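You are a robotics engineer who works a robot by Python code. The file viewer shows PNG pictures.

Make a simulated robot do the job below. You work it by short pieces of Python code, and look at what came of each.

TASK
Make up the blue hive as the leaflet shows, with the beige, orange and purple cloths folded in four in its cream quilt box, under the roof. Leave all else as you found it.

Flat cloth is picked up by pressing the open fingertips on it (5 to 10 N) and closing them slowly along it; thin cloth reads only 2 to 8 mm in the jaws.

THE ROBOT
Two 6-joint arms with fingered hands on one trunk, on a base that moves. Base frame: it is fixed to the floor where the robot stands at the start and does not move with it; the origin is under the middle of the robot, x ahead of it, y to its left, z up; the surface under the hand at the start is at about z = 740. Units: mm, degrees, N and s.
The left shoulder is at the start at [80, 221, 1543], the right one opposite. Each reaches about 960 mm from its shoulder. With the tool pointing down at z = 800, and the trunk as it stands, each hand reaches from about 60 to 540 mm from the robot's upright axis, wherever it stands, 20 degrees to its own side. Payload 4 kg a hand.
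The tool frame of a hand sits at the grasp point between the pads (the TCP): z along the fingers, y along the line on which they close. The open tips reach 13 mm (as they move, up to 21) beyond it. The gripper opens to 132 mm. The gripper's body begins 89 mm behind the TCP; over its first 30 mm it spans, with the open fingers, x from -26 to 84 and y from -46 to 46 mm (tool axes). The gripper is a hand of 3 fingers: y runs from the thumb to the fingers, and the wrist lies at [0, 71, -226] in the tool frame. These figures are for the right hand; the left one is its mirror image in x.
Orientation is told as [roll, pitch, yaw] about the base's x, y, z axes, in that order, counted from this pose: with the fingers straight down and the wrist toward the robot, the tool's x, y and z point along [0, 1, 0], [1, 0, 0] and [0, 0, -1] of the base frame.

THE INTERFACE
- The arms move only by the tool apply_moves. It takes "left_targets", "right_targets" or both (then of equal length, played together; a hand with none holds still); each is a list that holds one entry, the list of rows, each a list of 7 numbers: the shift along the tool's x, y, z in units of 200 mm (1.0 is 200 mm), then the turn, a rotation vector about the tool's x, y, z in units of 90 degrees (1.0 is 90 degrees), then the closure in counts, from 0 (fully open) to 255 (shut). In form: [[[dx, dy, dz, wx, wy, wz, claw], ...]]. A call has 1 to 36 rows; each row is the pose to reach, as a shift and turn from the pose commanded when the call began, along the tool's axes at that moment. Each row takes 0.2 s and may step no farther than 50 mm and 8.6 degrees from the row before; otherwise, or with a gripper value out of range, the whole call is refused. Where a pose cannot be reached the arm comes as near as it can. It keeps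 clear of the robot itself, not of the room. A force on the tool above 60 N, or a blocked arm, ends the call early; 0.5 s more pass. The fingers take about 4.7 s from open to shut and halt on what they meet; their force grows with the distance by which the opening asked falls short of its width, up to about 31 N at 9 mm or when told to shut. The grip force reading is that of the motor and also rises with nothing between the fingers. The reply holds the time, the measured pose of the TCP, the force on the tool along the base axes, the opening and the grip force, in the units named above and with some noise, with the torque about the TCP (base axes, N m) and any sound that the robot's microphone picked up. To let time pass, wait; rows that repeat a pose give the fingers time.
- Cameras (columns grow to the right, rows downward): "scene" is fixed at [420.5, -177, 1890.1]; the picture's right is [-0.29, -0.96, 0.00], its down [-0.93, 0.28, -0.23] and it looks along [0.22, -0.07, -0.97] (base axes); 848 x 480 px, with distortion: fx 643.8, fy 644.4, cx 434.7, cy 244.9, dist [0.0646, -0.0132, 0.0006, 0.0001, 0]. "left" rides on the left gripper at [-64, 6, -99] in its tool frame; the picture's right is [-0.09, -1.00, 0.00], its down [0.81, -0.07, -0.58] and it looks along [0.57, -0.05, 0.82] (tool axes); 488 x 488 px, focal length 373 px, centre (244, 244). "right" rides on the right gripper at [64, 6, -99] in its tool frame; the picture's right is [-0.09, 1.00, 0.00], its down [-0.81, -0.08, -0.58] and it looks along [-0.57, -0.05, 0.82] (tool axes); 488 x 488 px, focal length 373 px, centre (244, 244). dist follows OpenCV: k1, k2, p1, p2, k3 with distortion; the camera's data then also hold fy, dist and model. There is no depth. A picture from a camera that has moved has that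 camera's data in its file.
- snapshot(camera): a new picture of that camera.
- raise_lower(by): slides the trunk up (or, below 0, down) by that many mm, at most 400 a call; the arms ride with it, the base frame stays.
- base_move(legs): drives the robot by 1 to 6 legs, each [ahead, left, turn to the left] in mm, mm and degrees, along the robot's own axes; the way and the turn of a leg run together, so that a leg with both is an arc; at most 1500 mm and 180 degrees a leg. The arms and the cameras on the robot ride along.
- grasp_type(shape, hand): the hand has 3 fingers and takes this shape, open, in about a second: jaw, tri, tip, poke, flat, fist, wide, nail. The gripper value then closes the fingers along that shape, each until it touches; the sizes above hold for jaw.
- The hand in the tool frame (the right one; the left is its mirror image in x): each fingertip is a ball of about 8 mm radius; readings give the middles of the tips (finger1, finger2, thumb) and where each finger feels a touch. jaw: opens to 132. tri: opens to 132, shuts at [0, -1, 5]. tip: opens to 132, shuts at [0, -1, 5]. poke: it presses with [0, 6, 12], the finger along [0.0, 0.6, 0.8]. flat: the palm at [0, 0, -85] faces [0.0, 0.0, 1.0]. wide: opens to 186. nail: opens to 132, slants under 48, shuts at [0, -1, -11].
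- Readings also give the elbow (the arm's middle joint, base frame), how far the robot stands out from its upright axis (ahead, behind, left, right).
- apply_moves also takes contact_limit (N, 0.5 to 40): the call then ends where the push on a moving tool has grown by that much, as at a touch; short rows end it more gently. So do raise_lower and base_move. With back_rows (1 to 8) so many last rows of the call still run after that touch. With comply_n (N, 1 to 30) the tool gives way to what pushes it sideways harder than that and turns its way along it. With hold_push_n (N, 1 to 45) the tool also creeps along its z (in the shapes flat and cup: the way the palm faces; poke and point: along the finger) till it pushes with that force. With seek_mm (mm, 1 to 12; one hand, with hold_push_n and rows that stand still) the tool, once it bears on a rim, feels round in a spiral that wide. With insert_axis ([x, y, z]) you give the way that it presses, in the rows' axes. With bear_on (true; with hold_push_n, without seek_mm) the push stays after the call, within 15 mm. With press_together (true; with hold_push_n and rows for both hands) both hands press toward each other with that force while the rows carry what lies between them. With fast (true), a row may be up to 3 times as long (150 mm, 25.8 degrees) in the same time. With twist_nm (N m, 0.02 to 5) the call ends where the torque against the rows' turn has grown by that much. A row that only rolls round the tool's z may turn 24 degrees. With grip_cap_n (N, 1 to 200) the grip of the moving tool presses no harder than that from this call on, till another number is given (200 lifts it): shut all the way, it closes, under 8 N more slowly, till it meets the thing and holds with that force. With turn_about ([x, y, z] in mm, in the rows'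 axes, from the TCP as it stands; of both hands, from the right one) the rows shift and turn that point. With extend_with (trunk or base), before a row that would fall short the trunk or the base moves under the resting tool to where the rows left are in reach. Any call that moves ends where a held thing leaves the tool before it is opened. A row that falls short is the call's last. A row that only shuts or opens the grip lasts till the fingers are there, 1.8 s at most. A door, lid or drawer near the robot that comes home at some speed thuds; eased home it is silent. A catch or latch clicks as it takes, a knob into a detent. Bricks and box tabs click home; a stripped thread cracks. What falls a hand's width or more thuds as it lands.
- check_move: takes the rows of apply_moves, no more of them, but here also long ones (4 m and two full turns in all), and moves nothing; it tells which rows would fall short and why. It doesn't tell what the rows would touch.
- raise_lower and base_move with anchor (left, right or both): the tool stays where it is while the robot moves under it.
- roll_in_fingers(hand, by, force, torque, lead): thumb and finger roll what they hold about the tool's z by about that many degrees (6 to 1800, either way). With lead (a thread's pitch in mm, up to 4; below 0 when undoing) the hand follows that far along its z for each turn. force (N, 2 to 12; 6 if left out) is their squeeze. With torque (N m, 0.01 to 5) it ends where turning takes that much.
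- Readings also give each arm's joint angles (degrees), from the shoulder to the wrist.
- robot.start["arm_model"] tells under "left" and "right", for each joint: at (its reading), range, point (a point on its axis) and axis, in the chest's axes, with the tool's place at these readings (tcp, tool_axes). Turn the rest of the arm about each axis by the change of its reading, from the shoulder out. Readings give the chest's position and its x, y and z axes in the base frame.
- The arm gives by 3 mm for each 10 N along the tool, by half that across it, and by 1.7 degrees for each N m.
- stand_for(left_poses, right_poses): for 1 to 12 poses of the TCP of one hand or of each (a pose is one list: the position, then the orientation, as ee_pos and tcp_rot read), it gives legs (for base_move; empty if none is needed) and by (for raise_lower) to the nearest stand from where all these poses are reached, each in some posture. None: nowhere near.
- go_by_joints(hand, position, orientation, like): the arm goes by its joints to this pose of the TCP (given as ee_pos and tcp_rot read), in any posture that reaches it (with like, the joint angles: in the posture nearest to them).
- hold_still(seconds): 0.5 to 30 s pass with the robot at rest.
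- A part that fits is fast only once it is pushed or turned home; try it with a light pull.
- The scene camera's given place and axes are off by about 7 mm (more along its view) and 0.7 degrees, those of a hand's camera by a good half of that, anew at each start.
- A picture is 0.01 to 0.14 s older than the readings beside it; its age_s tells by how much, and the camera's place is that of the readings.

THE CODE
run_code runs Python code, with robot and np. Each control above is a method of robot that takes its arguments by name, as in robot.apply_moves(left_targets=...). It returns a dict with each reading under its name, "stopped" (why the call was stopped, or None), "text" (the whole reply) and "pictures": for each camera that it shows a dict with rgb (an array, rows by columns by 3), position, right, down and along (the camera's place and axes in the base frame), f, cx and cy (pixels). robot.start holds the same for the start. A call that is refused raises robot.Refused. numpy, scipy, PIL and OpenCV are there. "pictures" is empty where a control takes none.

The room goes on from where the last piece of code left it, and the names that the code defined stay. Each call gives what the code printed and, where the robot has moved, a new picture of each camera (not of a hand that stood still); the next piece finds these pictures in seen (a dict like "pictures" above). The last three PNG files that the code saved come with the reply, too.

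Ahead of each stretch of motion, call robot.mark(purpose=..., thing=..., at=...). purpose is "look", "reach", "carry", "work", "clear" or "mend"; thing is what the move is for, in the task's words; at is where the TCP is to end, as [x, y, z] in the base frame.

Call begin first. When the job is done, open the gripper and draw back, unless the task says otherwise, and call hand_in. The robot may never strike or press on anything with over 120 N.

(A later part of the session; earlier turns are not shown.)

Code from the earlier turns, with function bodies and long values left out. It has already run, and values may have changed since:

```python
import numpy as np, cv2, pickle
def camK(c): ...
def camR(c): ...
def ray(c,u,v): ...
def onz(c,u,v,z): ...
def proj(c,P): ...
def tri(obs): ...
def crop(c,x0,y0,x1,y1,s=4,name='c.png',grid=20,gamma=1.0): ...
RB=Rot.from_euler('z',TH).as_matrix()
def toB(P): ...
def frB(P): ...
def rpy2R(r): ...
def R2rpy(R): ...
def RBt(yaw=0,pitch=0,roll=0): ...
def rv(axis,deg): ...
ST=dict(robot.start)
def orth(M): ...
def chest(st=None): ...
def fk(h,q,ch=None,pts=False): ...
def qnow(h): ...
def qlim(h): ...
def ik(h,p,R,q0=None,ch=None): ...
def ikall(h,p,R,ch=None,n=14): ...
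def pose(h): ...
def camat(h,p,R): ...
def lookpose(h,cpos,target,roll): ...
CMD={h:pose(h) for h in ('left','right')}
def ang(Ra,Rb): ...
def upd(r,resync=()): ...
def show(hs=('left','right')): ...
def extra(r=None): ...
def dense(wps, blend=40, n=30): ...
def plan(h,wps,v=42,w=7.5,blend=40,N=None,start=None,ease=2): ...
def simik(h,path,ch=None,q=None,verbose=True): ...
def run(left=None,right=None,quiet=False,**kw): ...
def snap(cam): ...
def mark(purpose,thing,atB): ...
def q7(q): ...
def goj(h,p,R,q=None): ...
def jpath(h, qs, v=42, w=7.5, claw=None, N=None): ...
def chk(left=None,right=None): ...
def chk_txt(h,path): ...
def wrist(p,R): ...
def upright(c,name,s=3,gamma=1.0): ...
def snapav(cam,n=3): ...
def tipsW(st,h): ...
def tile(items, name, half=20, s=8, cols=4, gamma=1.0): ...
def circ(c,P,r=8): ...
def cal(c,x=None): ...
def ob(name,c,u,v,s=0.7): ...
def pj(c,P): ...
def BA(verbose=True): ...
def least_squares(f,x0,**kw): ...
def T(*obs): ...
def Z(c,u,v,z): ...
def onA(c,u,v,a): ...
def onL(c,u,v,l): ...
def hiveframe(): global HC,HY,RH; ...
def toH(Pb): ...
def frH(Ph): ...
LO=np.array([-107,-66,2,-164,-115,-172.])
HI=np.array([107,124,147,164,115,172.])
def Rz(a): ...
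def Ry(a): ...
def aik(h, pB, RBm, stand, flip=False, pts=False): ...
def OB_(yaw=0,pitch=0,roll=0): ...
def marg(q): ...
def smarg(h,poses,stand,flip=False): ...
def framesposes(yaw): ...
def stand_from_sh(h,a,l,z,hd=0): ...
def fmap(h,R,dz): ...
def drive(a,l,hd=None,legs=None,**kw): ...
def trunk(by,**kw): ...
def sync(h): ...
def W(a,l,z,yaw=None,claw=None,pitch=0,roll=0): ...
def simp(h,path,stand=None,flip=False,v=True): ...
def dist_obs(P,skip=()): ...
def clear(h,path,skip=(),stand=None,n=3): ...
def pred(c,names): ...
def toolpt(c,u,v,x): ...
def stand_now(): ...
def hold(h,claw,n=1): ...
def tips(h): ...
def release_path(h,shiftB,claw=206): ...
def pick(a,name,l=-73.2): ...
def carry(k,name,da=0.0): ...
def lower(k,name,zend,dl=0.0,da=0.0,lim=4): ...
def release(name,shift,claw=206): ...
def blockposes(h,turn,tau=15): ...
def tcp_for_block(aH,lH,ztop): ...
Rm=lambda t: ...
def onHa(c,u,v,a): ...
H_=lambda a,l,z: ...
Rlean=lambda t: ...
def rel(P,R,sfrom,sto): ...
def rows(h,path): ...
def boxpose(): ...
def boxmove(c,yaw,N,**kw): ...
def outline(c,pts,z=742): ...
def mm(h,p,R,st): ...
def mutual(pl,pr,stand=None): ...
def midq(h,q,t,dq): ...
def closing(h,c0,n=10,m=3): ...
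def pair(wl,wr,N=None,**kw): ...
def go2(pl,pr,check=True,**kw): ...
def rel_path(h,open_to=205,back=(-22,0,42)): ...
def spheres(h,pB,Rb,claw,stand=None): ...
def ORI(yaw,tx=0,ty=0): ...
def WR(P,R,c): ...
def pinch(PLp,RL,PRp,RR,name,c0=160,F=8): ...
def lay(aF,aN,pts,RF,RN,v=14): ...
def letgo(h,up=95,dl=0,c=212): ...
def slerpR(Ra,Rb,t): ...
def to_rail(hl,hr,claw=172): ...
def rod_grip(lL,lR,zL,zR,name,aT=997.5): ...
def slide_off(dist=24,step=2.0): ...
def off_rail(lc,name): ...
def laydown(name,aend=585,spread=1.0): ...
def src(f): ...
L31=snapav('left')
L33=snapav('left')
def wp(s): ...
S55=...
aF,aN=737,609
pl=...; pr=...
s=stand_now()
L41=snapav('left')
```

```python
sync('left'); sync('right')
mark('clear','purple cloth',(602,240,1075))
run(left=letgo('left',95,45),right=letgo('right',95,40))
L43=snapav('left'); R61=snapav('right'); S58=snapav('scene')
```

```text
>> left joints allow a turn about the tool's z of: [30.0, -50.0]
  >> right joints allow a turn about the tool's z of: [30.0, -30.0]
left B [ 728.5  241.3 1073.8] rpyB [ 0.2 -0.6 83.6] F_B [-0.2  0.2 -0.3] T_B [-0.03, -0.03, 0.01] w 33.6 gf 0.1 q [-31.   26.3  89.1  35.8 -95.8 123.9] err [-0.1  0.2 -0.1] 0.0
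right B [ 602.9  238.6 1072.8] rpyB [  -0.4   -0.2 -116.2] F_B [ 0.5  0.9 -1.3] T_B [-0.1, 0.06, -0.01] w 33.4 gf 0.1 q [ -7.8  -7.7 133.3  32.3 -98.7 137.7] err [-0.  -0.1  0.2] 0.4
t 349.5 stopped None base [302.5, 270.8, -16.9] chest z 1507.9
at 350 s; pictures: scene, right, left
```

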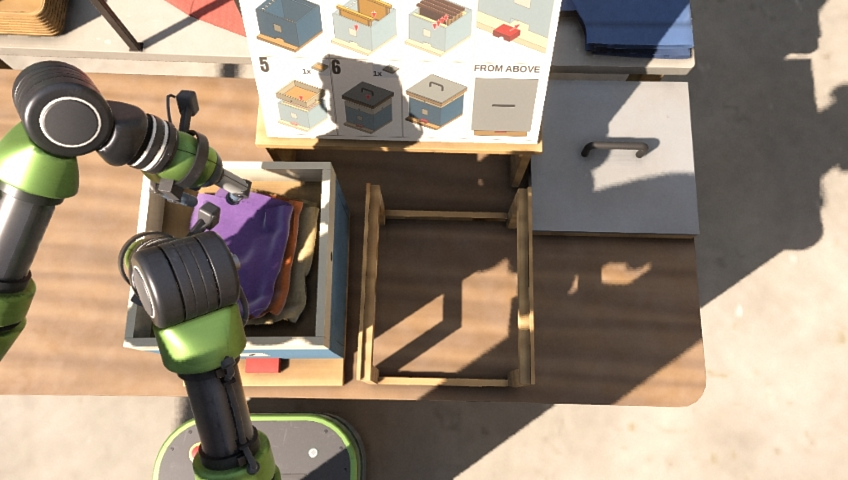

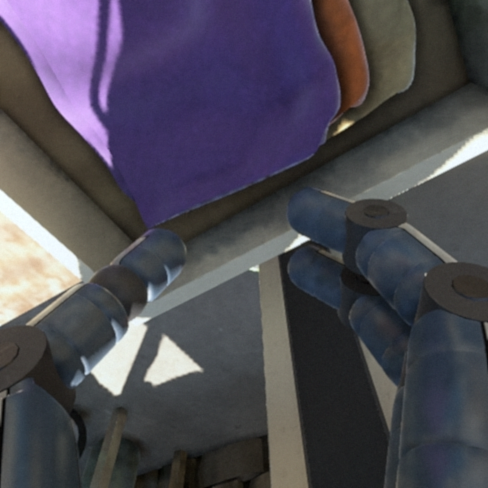

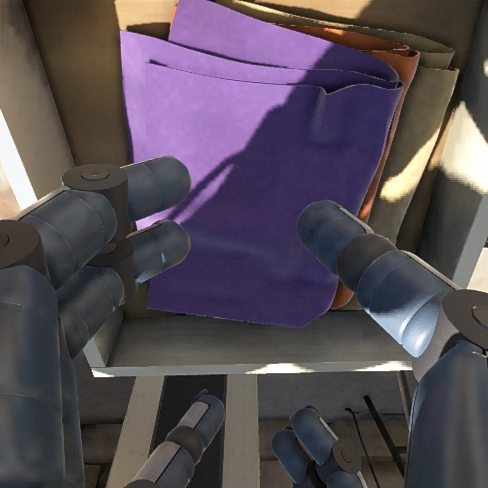

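```python
crop(S55,330,55,550,145,5,'/tmp/a.png',grid=False,gamma=1.6)
crop(S55,520,70,710,250,5,'/tmp/b.png')
print(robot.start['left_ee_pos'],robot.start['left_tcp_rot'],robot.start['right_ee_pos'],robot.start['right_tcp_rot'],robot.start['left_joint angles'])
print(ST['stands out'],ST['trunk travel left (down, up)'])
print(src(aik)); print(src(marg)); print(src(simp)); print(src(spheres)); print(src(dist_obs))
```

```text
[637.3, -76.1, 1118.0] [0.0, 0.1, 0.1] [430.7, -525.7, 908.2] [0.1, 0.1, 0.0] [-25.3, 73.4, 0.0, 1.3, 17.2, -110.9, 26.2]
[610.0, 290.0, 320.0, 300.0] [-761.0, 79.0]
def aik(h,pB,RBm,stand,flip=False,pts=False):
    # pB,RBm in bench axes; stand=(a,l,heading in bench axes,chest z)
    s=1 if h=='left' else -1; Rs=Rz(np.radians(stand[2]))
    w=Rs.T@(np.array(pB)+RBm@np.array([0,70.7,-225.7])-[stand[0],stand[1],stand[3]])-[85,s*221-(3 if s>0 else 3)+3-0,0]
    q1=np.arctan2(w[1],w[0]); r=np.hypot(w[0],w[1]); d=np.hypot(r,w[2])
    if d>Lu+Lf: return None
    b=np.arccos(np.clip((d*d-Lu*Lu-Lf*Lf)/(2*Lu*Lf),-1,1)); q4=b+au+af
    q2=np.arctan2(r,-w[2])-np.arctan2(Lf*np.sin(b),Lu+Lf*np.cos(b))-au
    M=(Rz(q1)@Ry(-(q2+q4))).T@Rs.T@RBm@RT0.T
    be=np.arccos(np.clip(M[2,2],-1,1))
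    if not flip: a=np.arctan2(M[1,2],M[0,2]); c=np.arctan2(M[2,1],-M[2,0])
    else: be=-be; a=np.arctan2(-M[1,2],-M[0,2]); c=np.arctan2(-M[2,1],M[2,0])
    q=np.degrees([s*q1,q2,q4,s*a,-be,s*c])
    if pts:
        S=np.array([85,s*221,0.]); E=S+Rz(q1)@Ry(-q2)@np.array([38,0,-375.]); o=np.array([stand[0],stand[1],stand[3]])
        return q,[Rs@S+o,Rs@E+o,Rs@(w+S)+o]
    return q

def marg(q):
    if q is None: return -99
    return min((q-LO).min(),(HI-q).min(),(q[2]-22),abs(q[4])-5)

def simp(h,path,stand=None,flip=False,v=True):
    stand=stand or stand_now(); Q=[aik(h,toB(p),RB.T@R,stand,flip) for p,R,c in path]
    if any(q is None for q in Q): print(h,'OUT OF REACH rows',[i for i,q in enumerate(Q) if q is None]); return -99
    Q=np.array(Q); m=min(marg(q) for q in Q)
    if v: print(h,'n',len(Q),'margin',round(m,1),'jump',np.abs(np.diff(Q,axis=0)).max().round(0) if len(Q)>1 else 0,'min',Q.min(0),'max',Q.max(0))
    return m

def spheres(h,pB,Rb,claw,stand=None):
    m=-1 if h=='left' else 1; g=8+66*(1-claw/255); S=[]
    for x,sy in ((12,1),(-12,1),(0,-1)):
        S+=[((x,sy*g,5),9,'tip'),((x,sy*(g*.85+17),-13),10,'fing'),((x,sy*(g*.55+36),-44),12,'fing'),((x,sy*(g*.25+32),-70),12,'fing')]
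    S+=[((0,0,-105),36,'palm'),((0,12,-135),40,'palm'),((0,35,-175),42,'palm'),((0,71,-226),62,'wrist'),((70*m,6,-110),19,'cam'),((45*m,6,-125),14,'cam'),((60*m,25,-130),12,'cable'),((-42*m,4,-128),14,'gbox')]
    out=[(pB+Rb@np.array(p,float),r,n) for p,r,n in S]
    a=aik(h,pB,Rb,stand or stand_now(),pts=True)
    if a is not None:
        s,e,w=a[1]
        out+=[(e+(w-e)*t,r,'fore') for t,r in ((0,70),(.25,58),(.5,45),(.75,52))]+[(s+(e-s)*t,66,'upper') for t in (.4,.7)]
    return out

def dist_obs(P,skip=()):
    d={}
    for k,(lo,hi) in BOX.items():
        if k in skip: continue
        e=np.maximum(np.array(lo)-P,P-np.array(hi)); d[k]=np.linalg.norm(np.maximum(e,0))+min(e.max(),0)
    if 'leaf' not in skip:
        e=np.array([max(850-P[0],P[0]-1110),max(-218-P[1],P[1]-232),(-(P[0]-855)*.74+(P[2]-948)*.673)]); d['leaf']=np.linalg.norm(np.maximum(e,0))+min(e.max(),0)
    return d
at 350 s; pictures: a.png, b.png
```

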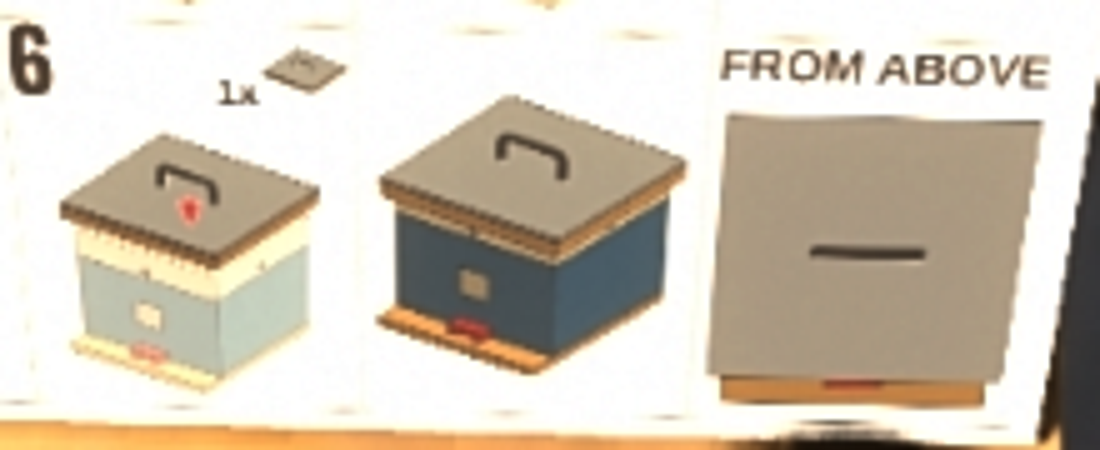

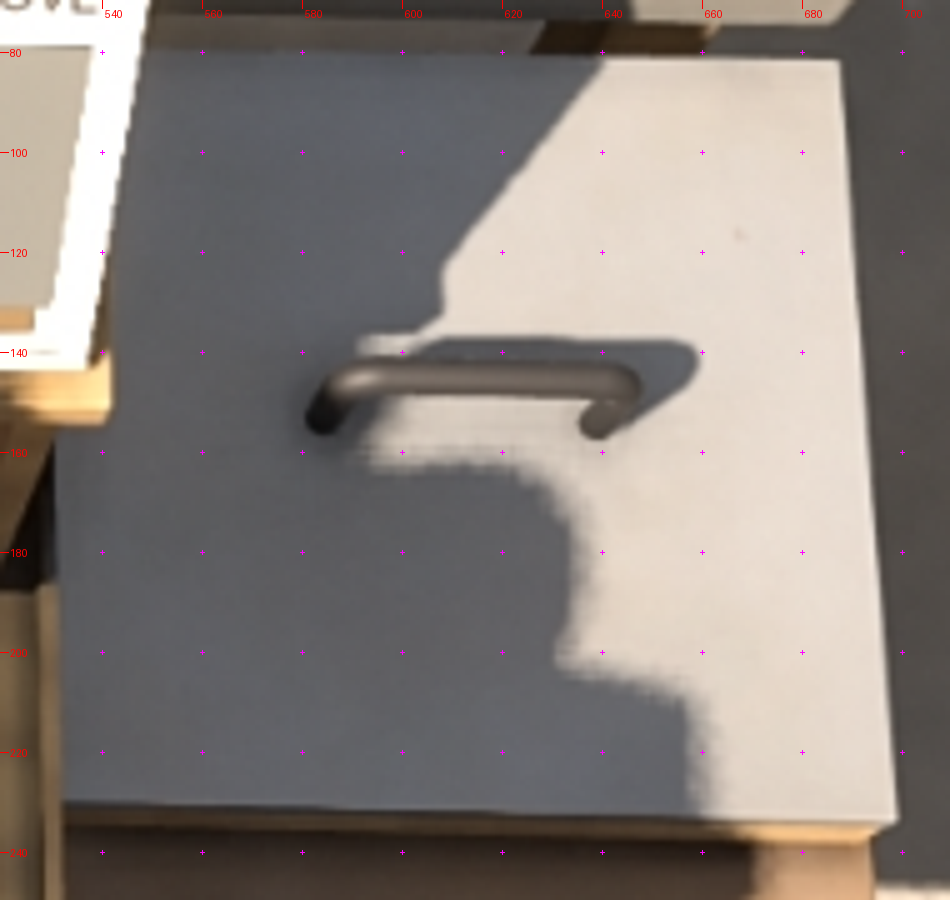

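```python
print(LO,HI)
res=[]
for pit in (-15,-20,-25,-30,-35,-40,-45):
  for sl in range(-150,360,25):
    for cz in range(1300,1590,20):
        s=(197,sl,0.8,cz)
        pts=[(922,-376,806),(922,-376,860),(800,-380,930),(673,-300,1040),(673,-100,1090),(673,235,1100),(673,235,1035)]
        m=min(marg(aik('right',np.array(p,float),OB_(0,pit),s)) for p in pts)
        res.append((m,pit,sl,cz))
res.sort(reverse=True)
for r in res[:25]: print(np.round(r,1))
print('at 1500')
for r in [r for r in res if r[3]==1500][:10]: print(np.round(r,1))
```

```text
[-107.  -66.    2. -164. -115. -172.] [107. 124. 147. 164. 115. 172.]
[  -6.6  -45.  -150.  1500. ]
[  -7.1  -45.  -125.  1500. ]
[  -7.4  -45.  -100.  1500. ]
[  -7.6  -45.   -75.  1500. ]
[ -10.  -45. -150. 1480.]
[ -10.5  -45.  -125.  1480. ]
[ -10.9  -45.  -100.  1480. ]
[ -11.2  -45.   -75.  1480. ]
[ -11.4  -45.   -50.  1480. ]
[ -11.4  -45.     0.  1480. ]
[ -11.5  -45.   -25.  1480. ]
[ -13.3  -45.  -150.  1460. ]
[ -14.  -45. -125. 1460.]
[ -14.5  -40.  -150.  1480. ]
[ -14.5  -45.  -100.  1460. ]
[ -14.9  -45.   -75.  1460. ]
[ -15.1  -45.   -50.  1460. ]
[ -15.3  -40.  -125.  1480. ]
[ -15.3  -45.   -25.  1460. ]
[ -15.4  -45.    50.  1460. ]
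[ -15.4  -45.     0.  1460. ]
[ -15.4  -45.    25.  1460. ]
[ -15.9  -40.  -100.  1480. ]
[ -16.5  -40.   -75.  1480. ]
[ -16.7  -45.  -150.  1440. ]
at 1500
[  -6.6  -45.  -150.  1500. ]
[  -7.1  -45.  -125.  1500. ]
[  -7.4  -45.  -100.  1500. ]
[  -7.6  -45.   -75.  1500. ]
[ -99  -15  350 1500]
[ -99  -15  325 1500]
[ -99  -15  300 1500]
[ -99  -15  275 1500]
[ -99  -15  250 1500]
[ -99  -15  225 1500]
at 350 s; pictures: none, as the robot has not moved
```

```python
def best_cz(h,pts,R,sl,czs,a=197):
    o=[(min(marg(aik(h,np.array(p,float),R,(a,sl,0.8,cz))) for p in pts),cz) for cz in czs]
    return max(o)
pick=[(922,-376,806),(922,-376,830)]; place=[(673,235,1095),(673,235,1035)]; midp=[(760,-376,930),(673,-250,1060),(673,-50,1095)]
for pit in (-30,-40,-45,-50,-55,-60):
    for sl in (-100,0,50,100,150,200):
        R=OB_(0,pit)
        print(pit,sl,'pick',np.round(best_cz('right',pick,R,sl,range(1200,1590,10))),'pick@1508',round(best_cz('right',pick,R,sl,[1508])[0]),'mid',np.round(best_cz('right',midp,R,sl,range(1400,1590,10))),'place',np.round(best_cz('right',place,R,sl,range(1400,1590,10))))
```

```text
-30 -100 pick [  20. 1410.] pick@1508 -99 mid [  -7. 1580.] place [  12. 1540.]
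-30 0 pick [  18. 1380.] pick@1508 -99 mid [ -10. 1580.] place [   5. 1580.]
-30 50 pick [  17. 1360.] pick@1508 -99 mid [ -11. 1580.] place [   0. 1580.]
-30 100 pick [  16. 1330.] pick@1508 -99 mid [ -12. 1580.] place [  -3. 1580.]
-30 150 pick [  12. 1290.] pick@1508 -99 mid [ -12. 1580.] place [  -6. 1580.]
-30 200 pick [  10. 1220.] pick@1508 -99 mid [ -12. 1580.] place [  -8. 1580.]
-40 -100 pick [  28. 1420.] pick@1508 -99 mid [   1. 1580.] place [  18. 1560.]
-40 0 pick [  27. 1400.] pick@1508 -99 mid [   0. 1580.] place [  10. 1580.]
-40 50 pick [  26. 1380.] pick@1508 -99 mid [  -0. 1580.] place [   7. 1580.]
-40 100 pick [  24. 1360.] pick@1508 -99 mid [   0. 1580.] place [   4. 1580.]
-40 150 pick [  22. 1320.] pick@1508 -99 mid [   0. 1580.] place [   2. 1580.]
-40 200 pick [  19. 1270.] pick@1508 -99 mid [   0. 1580.] place [   1. 1580.]
-45 -100 pick [  33. 1420.] pick@1508 -99 mid [   6. 1580.] place [  20. 1560.]
-45 0 pick [  31. 1400.] pick@1508 -99 mid [   6. 1580.] place [  13. 1580.]
-45 50 pick [  30. 1390.] pick@1508 -99 mid [   6. 1580.] place [  10. 1580.]
-45 100 pick [  29. 1360.] pick@1508 -99 mid [   7. 1580.] place [   8. 1580.]
-45 150 pick [  26. 1330.] pick@1508 -99 mid [   7. 1580.] place [   6. 1580.]
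-45 200 pick [  23. 1280.] pick@1508 -99 mid [   7. 1580.] place [   6. 1580.]
-50 -100 pick [  38. 1420.] pick@1508 1 mid [  11. 1580.] place [  22. 1550.]
-50 0 pick [  36. 1400.] pick@1508 -99 mid [  12. 1580.] place [  16. 1580.]
-50 50 pick [  34. 1380.] pick@1508 -99 mid [  13. 1580.] place [  14. 1580.]
-50 100 pick [  33. 1360.] pick@1508 -99 mid [  14. 1580.] place [  12. 1580.]
-50 150 pick [  30. 1330.] pick@1508 -99 mid [  14. 1580.] place [  11. 1580.]
-50 200 pick [  27. 1290.] pick@1508 -99 mid [  14. 1580.] place [  11. 1580.]
-55 -100 pick [  42. 1410.] pick@1508 5 mid [  16. 1580.] place [  24. 1550.]
-55 0 pick [  39. 1390.] pick@1508 -99 mid [  18. 1580.] place [  20. 1580.]
-55 50 pick [  38. 1380.] pick@1508 -99 mid [  20. 1580.] place [  17. 1580.]
-55 100 pick [  35. 1360.] pick@1508 -99 mid [  20. 1580.] place [  16. 1580.]
-55 150 pick [  33. 1330.] pick@1508 -99 mid [  19. 1580.] place [  16. 1580.]
-55 200 pick [  31. 1290.] pick@1508 -99 mid [  19. 1580.] place [  16. 1580.]
-60 -100 pick [  46. 1400.] pick@1508 7 mid [  21. 1580.] place [  25. 1540.]
-60 0 pick [  43. 1380.] pick@1508 -99 mid [  25. 1580.] place [  23. 1580.]
-60 50 pick [  42. 1370.] pick@1508 -99 mid [  23. 1580.] place [  21. 1580.]
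-60 100 pick [  39. 1350.] pick@1508 -99 mid [  21. 1580.] place [  20. 1580.]
-60 150 pick [  37. 1320.] pick@1508 -99 mid [  19. 1580.] place [  20. 1580.]
-60 200 pick [  34. 1280.] pick@1508 -99 mid [  20. 1580.] place [  21. 1580.]
at 350 s; pictures: none, as the robot has not moved
```

```python
R=OB_(0,-45)
for sl in (-20,-40,-60):
    print(sl,[(cz,round(best_cz('right',pick,R,sl,[cz])[0])) for cz in range(1400,1510,15)])
    print('   ',[(p,round(marg(aik('right',np.array(p,float),R,(197,sl,.8,1580))))) for p in [(922,-376,960),(800,-400,990),(690,-400,1000),(673,-300,1015),(673,-150,1055),(673,-50,1080),(673,100,1082),(673,235,1082),(673,235,1035)]])
s2=(197,-40,.8,1508)
for P,yaw,pit in (((430,480,1000),45,-45),((420,450,1000),40,-50),((450,440,1020),30,-50),((400,480,1000),60,-45)):
    print(P,aik('left',np.array(P,float),OB_(yaw,pit),s2,pts=True))
```

```text
-20 [(1400, 31), (1415, 31), (1430, 27), (1445, 22), (1460, 16), (1475, 8), (1490, -99), (1505, -99)]
    [((922, -376, 960), 28), ((800, -400, 990), 26), ((690, -400, 1000), 22), ((673, -300, 1015), 21), ((673, -150, 1055), 14), ((673, -50, 1080), 8), ((673, 100, 1082), 9), ((673, 235, 1082), 17), ((673, 235, 1035), 25)]
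-40 [(1400, 30), (1415, 33), (1430, 29), (1445, 24), (1460, 18), (1475, 11), (1490, -1), (1505, -99)]
    [((922, -376, 960), 30), ((800, -400, 990), 26), ((690, -400, 1000), 22), ((673, -300, 1015), 21), ((673, -150, 1055), 13), ((673, -50, 1080), 8), ((673, 100, 1082), 10), ((673, 235, 1082), 19), ((673, 235, 1035), 27)]
-60 [(1400, 30), (1415, 33), (1430, 30), (1445, 26), (1460, 20), (1475, 14), (1490, 4), (1505, -99)]
    [((922, -376, 960), 31), ((800, -400, 990), 25), ((690, -400, 1000), 22), ((673, -300, 1015), 21), ((673, -150, 1055), 13), ((673, -50, 1080), 8), ((673, 100, 1082), 11), ((673, 235, 1082), 21), ((673, 235, 1035), 29)]
(430, 480, 1000) (array([  70.7,  -22.1,  129.1,    2.3, -102.5,  -26. ]), [array([ 278.9,  182.2, 1508. ]), array([ 245.3,   81.7, 1146.3]), array([ 352.5,  402.5, 1209.6])])
(420, 450, 1000) (array([ 76. , -29.4, 131.9,   6. , -94.4, -36. ]), [array([ 278.9,  182.2, 1508. ]), array([ 244.5,   34.9, 1162.8]), array([ 322.4,  368.1, 1199.2])])
(450, 440, 1020) (array([ 71.8, -26.8, 133.7,   6.8, -99.5, -41.1]), [array([ 278.9,  182.2, 1508. ]), array([ 238.6,   53.4, 1156. ]), array([ 339.6,  376.3, 1219.2])])
(400, 480, 1000) (array([  71.1,  -25.3,  131.2,    1. , -101. ,  -11.7]), [array([ 278.9,  182.2, 1508. ]), array([ 239.8,   62.5, 1152.7]), array([ 345.2,  385.1, 1209.6])])
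at 350 s; pictures: none, as the robot has not moved
```

```python
s=stand_now()
mark('reach','roof',(865,-376,865))
drive(s[0],-45,0.5)
S59=snapav('scene')
```

```text
left B [ 729.7 -158.7 1073.4] rpyB [ 0.2 -0.7 83.6] F_B [ 0.2 -0.2 -0.5] T_B [0.02, 0.01, 0.01] w 33.8 gf 0.0 q [-31.   26.4  89.   35.8 -95.8 123.9] err [-0.1  0.2 -0.1] 0.0
right B [ 603.8 -161.8 1072.6] rpyB [  -0.4   -0.1 -116.2] F_B [ 0.4  0.8 -0.5] T_B [-0.13, 0.05, -0.01] w 33.4 gf 0.0 q [ -7.7  -7.7 133.3  32.4 -98.7 137.7] err [-0.  -0.1  0.2] 0.4
t 352.7 stopped None base [184.1, -107.2, -16.7] chest z 1507.9
stand [ 197.2  -48.9    1.  1507.9]
at 353 s; pictures: scene, right, left
```

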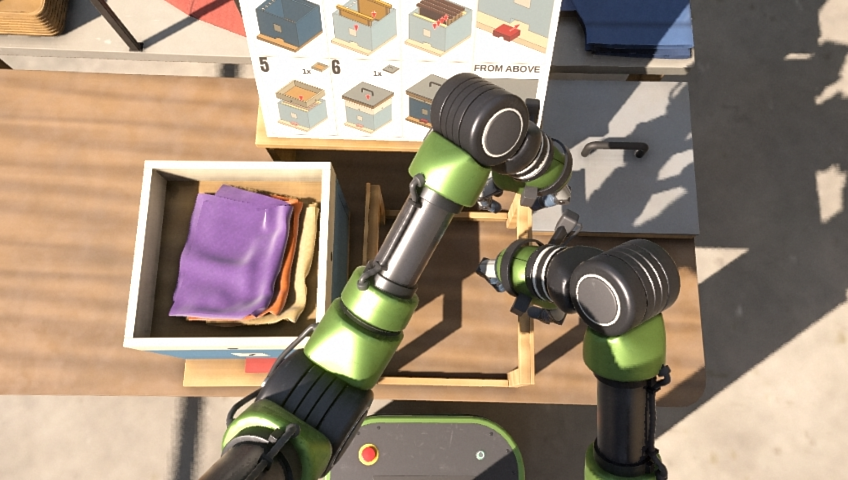

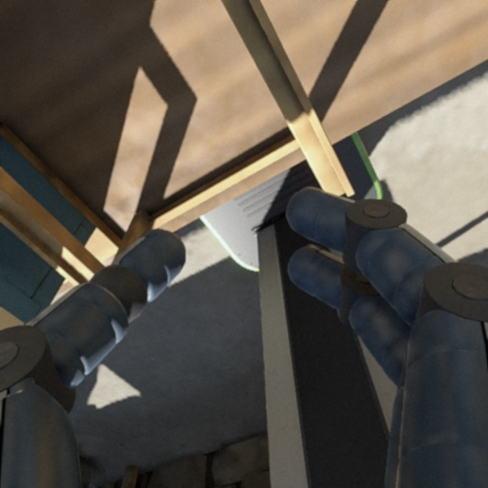

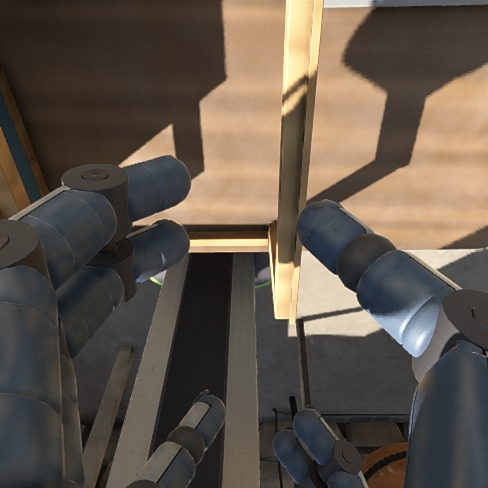

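```python
crop(S59,115,150,355,370,4,'/tmp/a.png')
print(T((L43,146,62),(S59,200,195)), T((L43,400,82),(S59,291,206)), T((L43,148,308),(S59,169,313)), T((R61,146,226),(S59,169,313)))
Rl=RB.T@CMD['left'][1]; Rr=RB.T@CMD['right'][1]; Rt=OB_(0,-45)
wl=[WR([700,20,1070],OB_(70,-25),190),WR([650,280,1075],OB_(62,-42),190),WR([545,600,1020],OB_(58,-45),190)]
wr=[WR([620,-290,1040],slerpR(Rr,Rt,.3),185),WR([740,-370,985],slerpR(Rr,Rt,.7),185),WR([862,-376,925],Rt,185)]
pl,pr=pair(wl,wr,w=8.2,blend=120)
print(len(pl)); m=mutual(pl,pr); c1=clear('left',pl,n=4); c2=clear('right',pr,n=4)
a_=simp('left',pl); b_=simp('right',pr)
```

```text
(array([760.1, 291.4, 971.6]), [2.7, 2.7]) (array([747.8, 160.9, 967.7]), [0.8, 0.8]) (array([586. , 319.6, 965.1]), [0.9, 0.9]) (array([586.2, 321.3, 964.4]), [0.4, 0.4])
21
mutual 23 (0, 'palm', 'cam')
left clear [(('hive', 'fing'), 36, 14), (('hive', 'tip'), 38, 14), (('hive', 'palm'), 96, 15), (('hive', 'cam'), 114, 16)]
right clear [(('handle', 'tip'), 82, 20), (('handle', 'fing'), 99, 20), (('roof', 'tip'), 116, 20), (('roof', 'fing'), 118, 20)]
left n 21 margin -10.2 jump 8.0 min [ -30.6   -6.2   88.9   -2.  -125.2    0. ] max [ 57.   26.5 127.   34.9 -97.2 122.7]
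right n 21 margin -2.1 jump 9.0 min [  -6.6   -7.6   77.5    1.1 -117.1  -13. ] max [ 14.6  15.2 132.4  35.5 -87.9 135.2]
at 353 s; pictures: a.png
```

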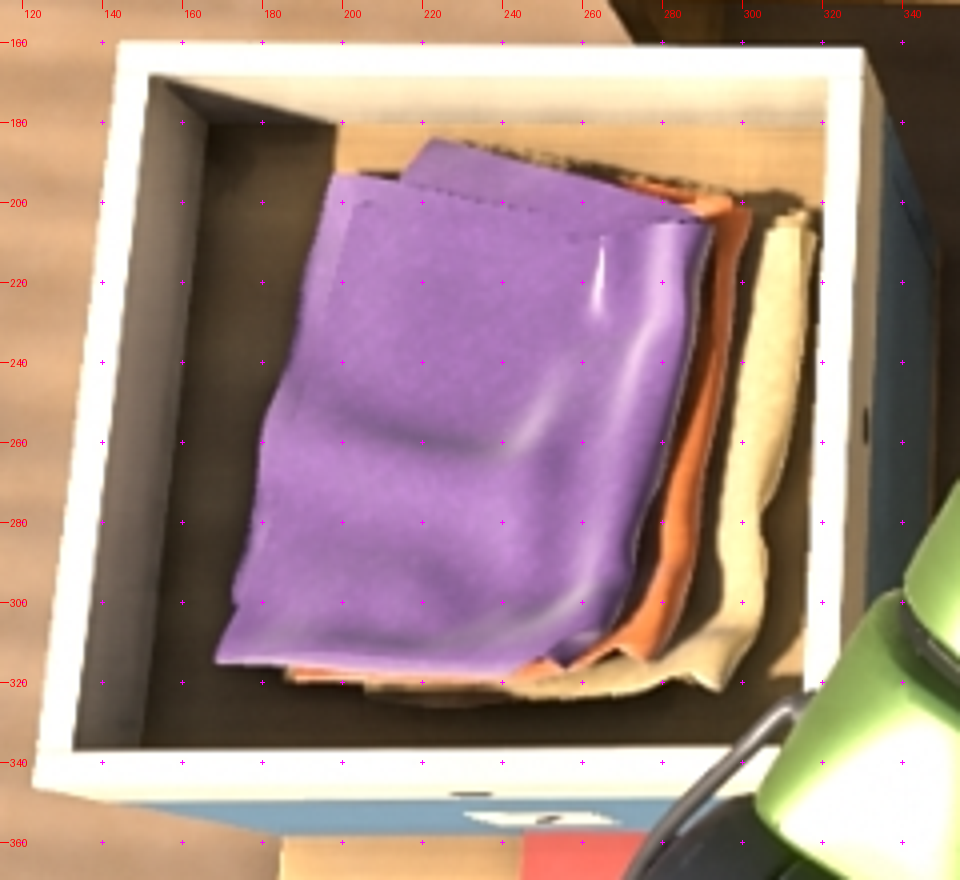

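```python
wl=[WR([720,-20,1035],OB_(55,-28),190),WR([690,200,1068],OB_(35,-55),190),WR([620,420,1065],OB_(45,-58),190),WR([545,590,1010],OB_(56,-50),190)]
wr=[WR([630,-290,1010],slerpR(Rr,Rt,.3),185),WR([745,-370,945],slerpR(Rr,OB_(0,-52),.7),185),WR([862,-376,925],Rt,185)]
pl,pr=pair(wl,wr,w=8.2,blend=120)
print(len(pl)); m=mutual(pl,pr); c1=clear('left',pl,n=4); c2=clear('right',pr,n=4)
a_=simp('left',pl); b_=simp('right',pr)
st=stand_now()
print([round(aik('left',toB(p),RB.T@R,st)[4]) for p,R,c in pl]); print([round(aik('right',toB(p),RB.T@R,st)[4]) for p,R,c in pr])
```

```text
22
mutual 22 (0, 'palm', 'cam')
left clear [(('hive', 'tip'), 35, 8), (('hive', 'fing'), 35, 15), (('hive', 'palm'), 85, 16), (('hive', 'cam'), 100, 18)]
right clear [(('handle', 'tip'), 82, 21), (('rack', 'fing'), 96, 8), (('rack', 'tip'), 96, 6), (('handle', 'fing'), 99, 21)]
left n 22 margin -2.6 jump 9.0 min [ -30.9  -15.3   88.1   -9.9 -117.6   -1.8] max [ 56.8  26.8 130.7  35.  -97.  122. ]
right n 22 margin 4.6 jump 9.0 min [  -6.6   -7.9   77.5    1.1 -110.4  -13. ] max [ 14.5  15.2 132.2  35.  -87.9 135.1]
[-97, -101, -106, -110, -114, -116, -118, -117, -115, -112, -109, -106, -103, -101, -99, -98, -98, -98, -99, -99, -99, -99]
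[-99, -101, -103, -106, -108, -109, -110, -110, -110, -110, -108, -107, -105, -103, -101, -99, -97, -95, -93, -91, -89, -88]
at 353 s; pictures: none, as the robot has not moved
```

```python
wl=[WR([745,-50,1035],OB_(55,-12)@np.eye(3),190),WR([690,200,1068],OB_(35,-55),190),WR([620,420,1065],OB_(45,-58),190),WR([545,590,1010],OB_(56,-50),190)]
best=None
rng=np.random.default_rng(0)
for i in range(150):
    P=[rng.uniform(700,770),rng.uniform(-90,20),rng.uniform(1030,1060)]; y=rng.uniform(40,85); pt=rng.uniform(-45,0); ro=rng.uniform(-35,35)
    P2=[rng.uniform(680,740),200,1068]; y2=rng.uniform(25,55)
    w_=[WR(P,OB_(y,pt,ro),190),WR(P2,OB_(y2,-55,ro*.5),190)]+wl[2:]
    p_=plan('left',w_,w=8.2,blend=120); m_=simp('left',p_,v=False)
    sc=min(m_,10)-0.3*len(p_)
    if best is None or sc>best[0]: best=(sc,m_,len(p_),w_,(P,y,pt,ro,P2,y2))
print(best[1],best[2],best[4])
wl=best[3]
wr=[WR([640,-290,995],slerpR(Rr,Rt,.3),185),WR([755,-370,935],slerpR(Rr,OB_(0,-54),.72),185),WR([862,-376,925],Rt,185)]
pl,pr=pair(wl,wr,w=8.2,blend=120)
print(len(pl)); m=mutual(pl,pr); c1=clear('left',pl,n=4); c2=clear('right',pr,n=4)
a_=simp('left',pl); b_=simp('right',pr)
if min(a_,b_)>5 and m>15 and min(c1,c2)>25:
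    go2(pl,pr)
```

```text
13.79093934042082 22 ([720.9087292973246, -16.080563424800474, 1035.9854633190464], 82.3950899727924, -28.570042428982713, -27.615330430083933, [717.7464890923826, 200, 1068], 52.814636592036024)
22
mutual 20 (0, 'palm', 'cam')
left clear [(('hive', 'fing'), 35, 15), (('hive', 'tip'), 36, 8), (('hive', 'palm'), 85, 16), (('hive', 'cam'), 100, 18)]
right clear [(('handle', 'tip'), 82, 21), (('rack', 'tip'), 85, 6), (('rack', 'fing'), 85, 8), (('handle', 'fing'), 99, 21)]
left n 22 margin 13.8 jump 9.0 min [ -32.3  -14.5   89.3   -6.5 -101.2   -1.8] max [ 56.8  26.  129.5  34.1 -95.6 122.4]
right n 22 margin 6.9 jump 9.0 min [  -6.6   -7.7   77.5    1.1 -108.1  -13. ] max [ 14.4  15.2 132.1  34.8 -87.9 135.1]
left n 22 margin 13.8 jump 9.0 min [ -32.3  -14.5   89.3   -6.5 -101.2   -1.8] max [ 56.8  26.  129.5  34.1 -95.6 122.4]
right n 22 margin 6.9 jump 9.0 min [  -6.6   -7.7   77.5    1.1 -108.1  -13. ] max [ 14.4  15.2 132.1  34.8 -87.9 135.1]
mutual 20 (0, 'palm', 'cam')
  >> left joints allow a turn about the tool's z of: [330.0, -330.0]
  >> right joints allow a turn about the tool's z of: [190.0, -150.0]
left B [ 545.2  591.4 1008.3] rpyB [  0.1 -49.8  55.9] F_B [ 0.1  3.4 -1.3] T_B [-0.23, -0.1, -0.15] w 33.1 gf 0.0 q [ 57.6  -1.4 110.6   0.5 -99.3  -2.4] err [ 0.2  1.4 -1.7] 0.2
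right B [ 860.8 -377.5  925.8] rpyB [ -0.1 -44.9  -0.4] F_B [-0.3  2.   0.4] T_B [-0.21, 0.02, -0.08] w 34.8 gf 0.1 q [ 14.3  14.7  78.6   1.1 -88.5 -13. ] err [-1.2 -1.5  0.8] 0.5
t 358.5 stopped None base [184.1, -107.1, -16.7] chest z 1507.9
at 359 s; pictures: scene, right, left
```

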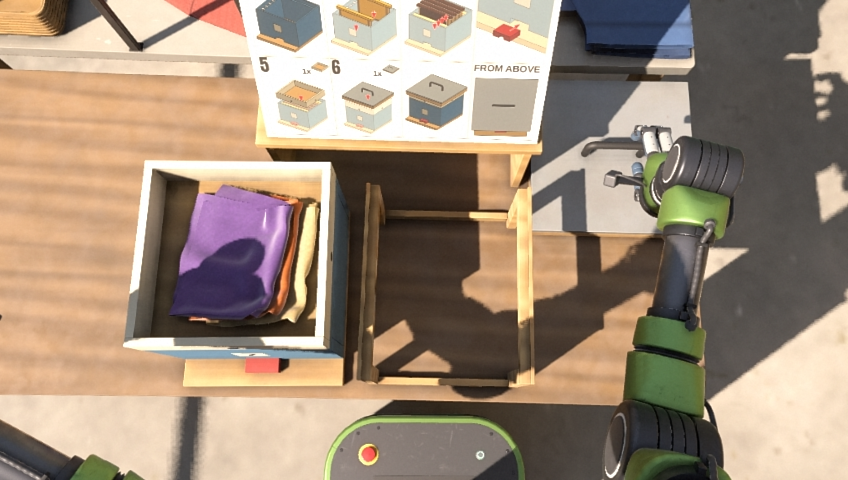

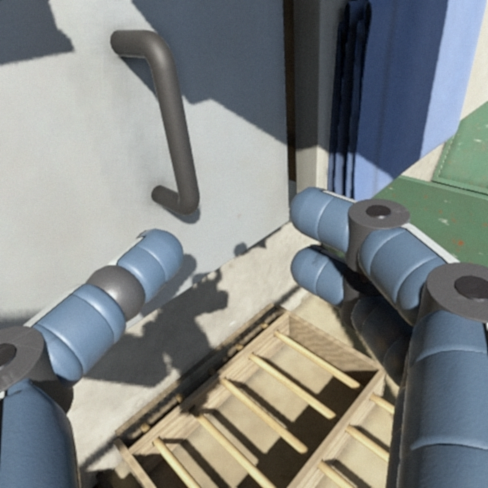

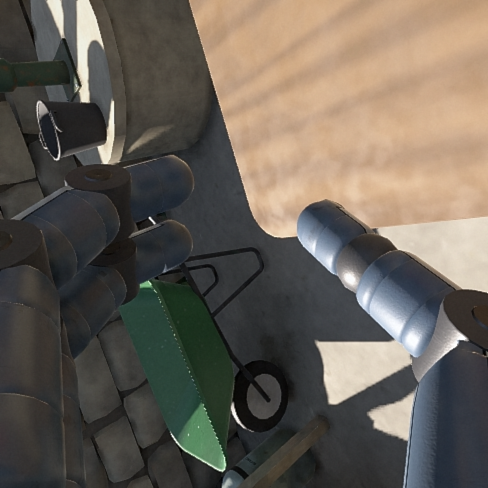

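```python
R62=snapav('right'); S60=snapav('scene')
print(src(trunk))
trunk(-60)
R63=snapav('right'); S61=snapav('scene')
crop(R62,90,10,310,250,4,'/tmp/a.png'); crop(R63,110,10,330,290,3,'/tmp/b.png')
```

```text
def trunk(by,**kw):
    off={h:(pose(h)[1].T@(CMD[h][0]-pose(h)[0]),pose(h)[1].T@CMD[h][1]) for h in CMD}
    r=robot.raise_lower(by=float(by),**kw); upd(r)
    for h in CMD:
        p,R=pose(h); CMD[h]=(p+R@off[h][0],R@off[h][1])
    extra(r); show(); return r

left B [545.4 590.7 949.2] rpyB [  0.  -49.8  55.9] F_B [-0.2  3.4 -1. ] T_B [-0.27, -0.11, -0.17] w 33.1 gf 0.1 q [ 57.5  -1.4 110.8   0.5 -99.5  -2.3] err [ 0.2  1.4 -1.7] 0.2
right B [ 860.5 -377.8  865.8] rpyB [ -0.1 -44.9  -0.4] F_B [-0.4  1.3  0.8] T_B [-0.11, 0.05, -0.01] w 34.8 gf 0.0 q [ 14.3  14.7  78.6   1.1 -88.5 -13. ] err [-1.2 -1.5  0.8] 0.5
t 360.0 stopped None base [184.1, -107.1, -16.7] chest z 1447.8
at 360 s; pictures: scene, right, left, a.png, b.png
```

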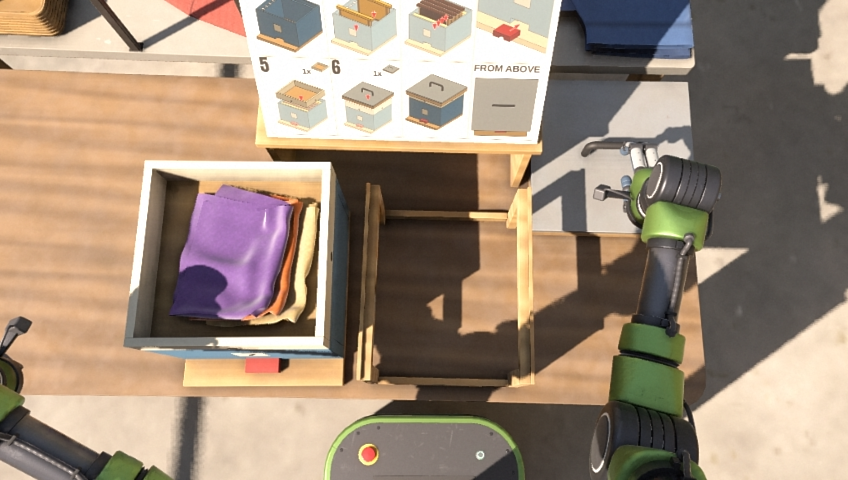

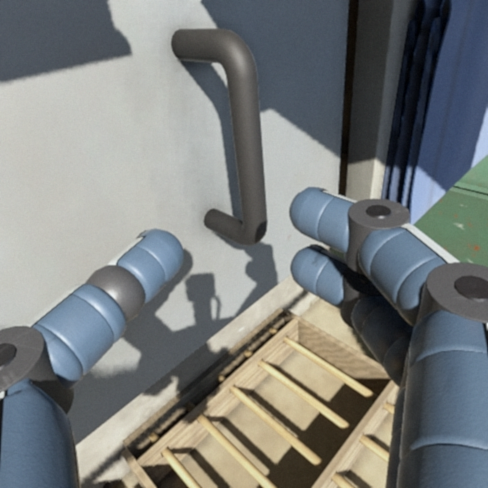

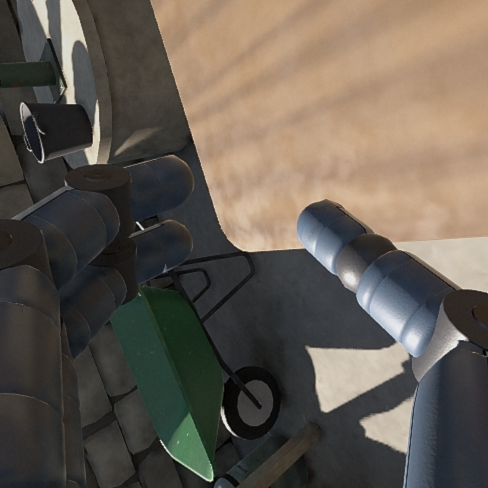

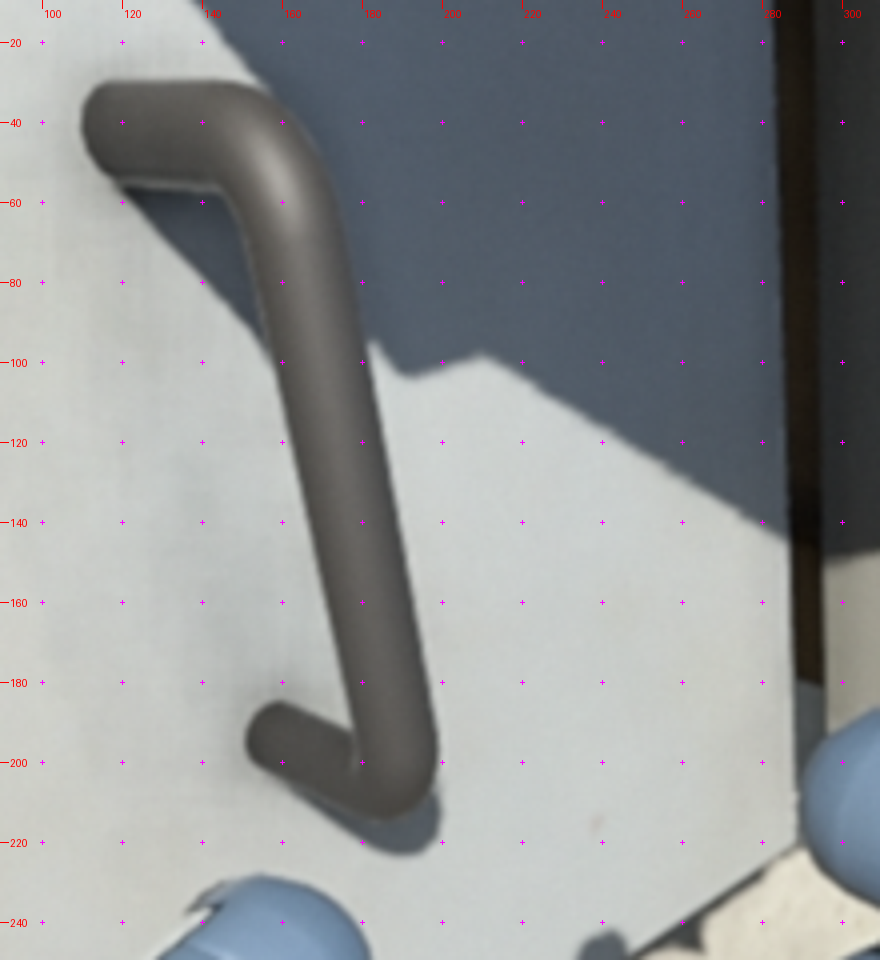

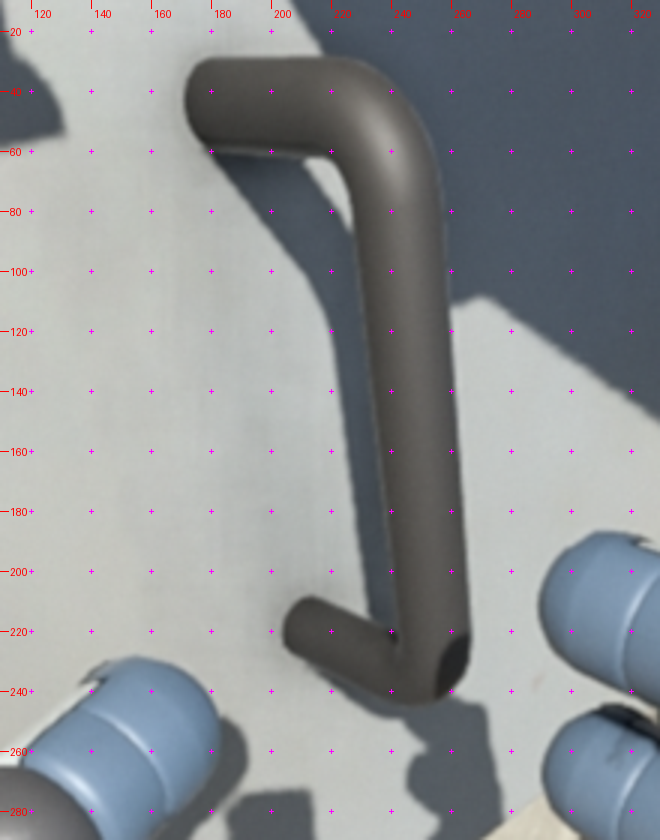

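```python
print('feet',T((R62,120,42),(R63,182,44),(S55,584,153)),T((R62,159,194),(R63,213,219),(S55,639,153.5)))
for c,p in ((R62,(120,42)),(R63,(182,44)),(R62,(159,194)),(R63,(213,219))): print(np.round(Z(c,*p,772.4),1))
for c,pts in ((R62,[(170.5,100),(181.5,160)]),(R63,[(244.5,100),(251,180)]),(S55,[(605,144.6),(630,145.4)])):
    for p in pts: print(p,np.round(onA(c,*p,922.3),1),np.round(Z(c,*p,811),1),np.round(Z(c,*p,815),1))
print('diam',np.linalg.norm(onA(R63,230,100,922.3)-onA(R63,259,100,922.3)), Z(R62,289,221,772.4))
```

```text
feet (array([ 922.7, -326.2,  769.3]), [0.7, 0.3, 0.8]) (array([ 922. , -427.1,  771.8]), [1.1, 0.4, 1.2])
[ 920.2 -325.7  772.4]
[ 920.5 -325.5  772.4]
[ 920.5 -426.6  772.4]
[ 921.6 -427.1  772.4]
(170.5, 100) [ 922.3 -354.9  810. ] [ 921.6 -354.6  811. ] [ 919.  -353.5  815. ]
(181.5, 160) [ 922.3 -391.9  808.8] [ 920.9 -390.9  811. ] [ 918.3 -389.   815. ]
(244.5, 100) [ 922.3 -348.   811.1] [ 922.4 -348.   811. ] [ 918.5 -346.6  815. ]
(251, 180) [ 922.3 -389.1  810.5] [ 921.8 -388.7  811. ] [ 918.  -386.1  815. ]
(605, 144.6) [ 922.3 -353.7  812.3] [ 922.8 -354.1  811. ] [ 921.1 -352.9  815. ]
(630, 145.4) [ 922.3 -398.4  810.6] [ 922.1 -398.3  811. ] [ 920.4 -397.   815. ]
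diam 19.529350073615127 [1068.7 -526.2  772.4]
at 360 s; pictures: none, as the robot has not moved
```

```python
Rt=OB_(0.2,-45)
G=np.array([921.5,-376.4,811.])-2*Rt[:,2]
print(G)
mark('reach','roof',G)
pr=plan('right',[WR(G-40*Rt[:,2],Rt,185),WR(G,Rt,185)],v=16,blend=15)
simp('right',pr)
run(right=pr)
run(right=hold('right',255,3),grip_cap_n=200); tips('right')
R64=snapav('right'); S62=snapav('scene')
```

```text
[ 920.1 -376.4  812.4]
right n 7 margin 26.7 jump 6.0 min [ 13.   15.8  48.7   1.1 -87.3 -13.3] max [ 14.3  28.4  76.3   1.1 -72.1 -12.5]
  >> right joints allow a turn about the tool's z of: [190.0, -140.0]
right B [ 918.9 -378.5  813.1] rpyB [ -0.1 -44.9  -0.4] F_B [-0.3  1.6  0.5] T_B [-0.13, 0.04, -0.04] w 34.8 gf 0.1 q [ 12.9  27.2  51.    1.  -73.2 -11.9] err [-1.2 -2.   0.7] 0.7
t 362.0 stopped None base [184.1, -107.1, -16.7] chest z 1447.8
  >> left_mean force: [1.08, 3.26, -1.08]
  >> right_mean force: [0.71, 1.36, -0.13]
  >> right_touch: [[12.3, 7.0, 2.5], [-11.7, 7.8, 2.4], [0.3, -4.6, 0.7]]
  >> right joints allow a turn about the tool's z of: [190.0, -140.0]
right B [ 919.8 -378.7  813.1] rpyB [ -0.1 -44.8  -0.4] F_B [-0.1  1.4 -2.2] T_B [-0.15, 0.03, -0.06] w 8.4 gf 31.6 q [ 12.9  27.2  51.1   1.  -73.4 -11.8] err [-0.3 -2.3  0.7] 0.7
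t 364.5 stopped None base [184.1, -107.1, -16.7] chest z 1447.7
right tips [[11.7, 11.0, 4.7], [-11.8, 12.0, 5.5], [-0.2, -10.6, 3.1]] [[931.0, -367.1, 817.5], [932.1, -390.6, 817.7], [914.4, -378.9, 803.4]]
at 365 s; pictures: scene, right
```

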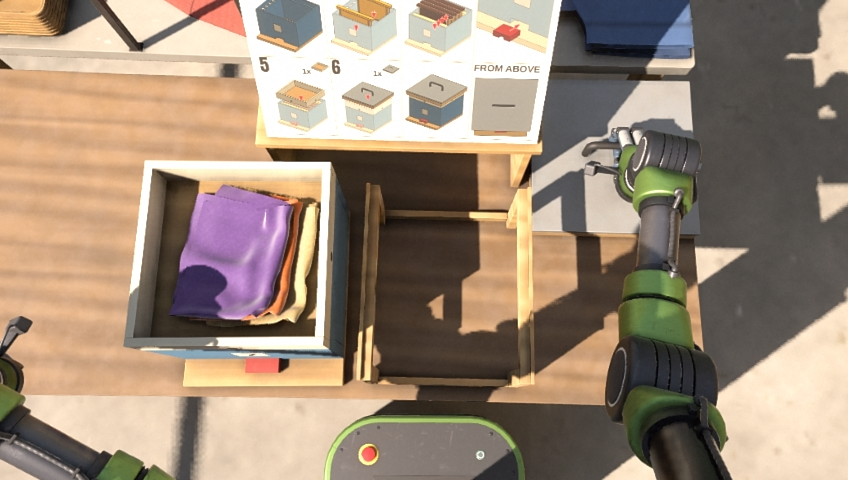

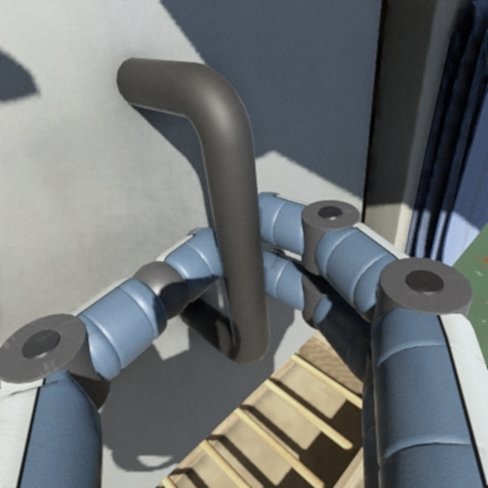

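```python
P0=toB(pose('right')[0]); R0=RB.T@pose('right')[1]; print(P0)
Rc=RB.T@CMD['right'][1]; Pc=toB(CMD['right'][0])
mark('carry','roof',(673,235,1040))
pr=plan('right',[WR(Pc+[0,-1,12],Rc,255),WR(Pc+[-25,-12,42],Rc,255)],v=10,blend=10)
run(right=pr); tips('right')
R65=snapav('right'); S63=snapav('scene')
```

```text
[ 919.8 -378.7  813.1]
resync right
  >> right joints allow a turn about the tool's z of: [190.0, -140.0]
  >> stopped in row 8 (right hand): the held thing left the tool; the commanded pose is now the measured one
right B [ 895.8 -390.8  853.3] rpyB [  0.  -45.   -0.5] F_B [ 0.   1.6 -7.8] T_B [-0.15, -0.02, -0.05] w 2.4 gf 31.2 q [ 14.8  21.   67.5   1.2 -83.5 -13.6] err [0. 0. 0.] 0.0
t 367.3 stopped stopped in row 8 (right hand): the held thing left the tool; the commanded pose is now the measured one base [184.1, -107.1, -16.7] chest z 1447.7
right tips [[11.9, -0.1, 1.0], [-11.8, 0.3, 1.7], [0.0, -3.1, 0.2]] [[896.6, -378.9, 852.5], [897.1, -402.7, 852.3], [893.8, -390.8, 851.0]]
at 368 s; pictures: scene, right
```

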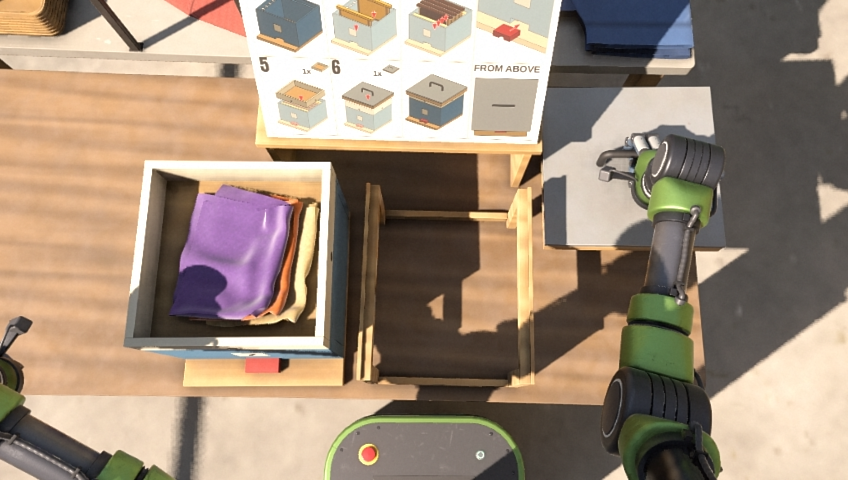

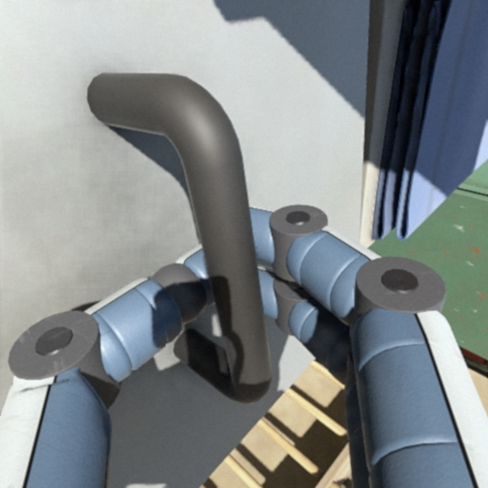

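```python
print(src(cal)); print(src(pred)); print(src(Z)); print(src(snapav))
crop(S63,525,70,745,270,4,'/tmp/a.png')
crop(R65,60,50,400,430,2.5,'/tmp/b.png') if False else None
```

```text
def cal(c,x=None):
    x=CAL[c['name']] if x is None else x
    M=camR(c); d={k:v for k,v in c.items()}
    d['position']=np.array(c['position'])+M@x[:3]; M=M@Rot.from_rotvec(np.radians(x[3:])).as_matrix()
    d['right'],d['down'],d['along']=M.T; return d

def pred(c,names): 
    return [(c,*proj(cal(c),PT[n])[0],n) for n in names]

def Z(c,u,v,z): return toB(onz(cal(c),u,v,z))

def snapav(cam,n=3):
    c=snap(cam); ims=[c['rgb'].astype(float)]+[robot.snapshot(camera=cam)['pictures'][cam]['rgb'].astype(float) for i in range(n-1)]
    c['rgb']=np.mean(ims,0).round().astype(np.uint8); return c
at 368 s; pictures: a.png
```

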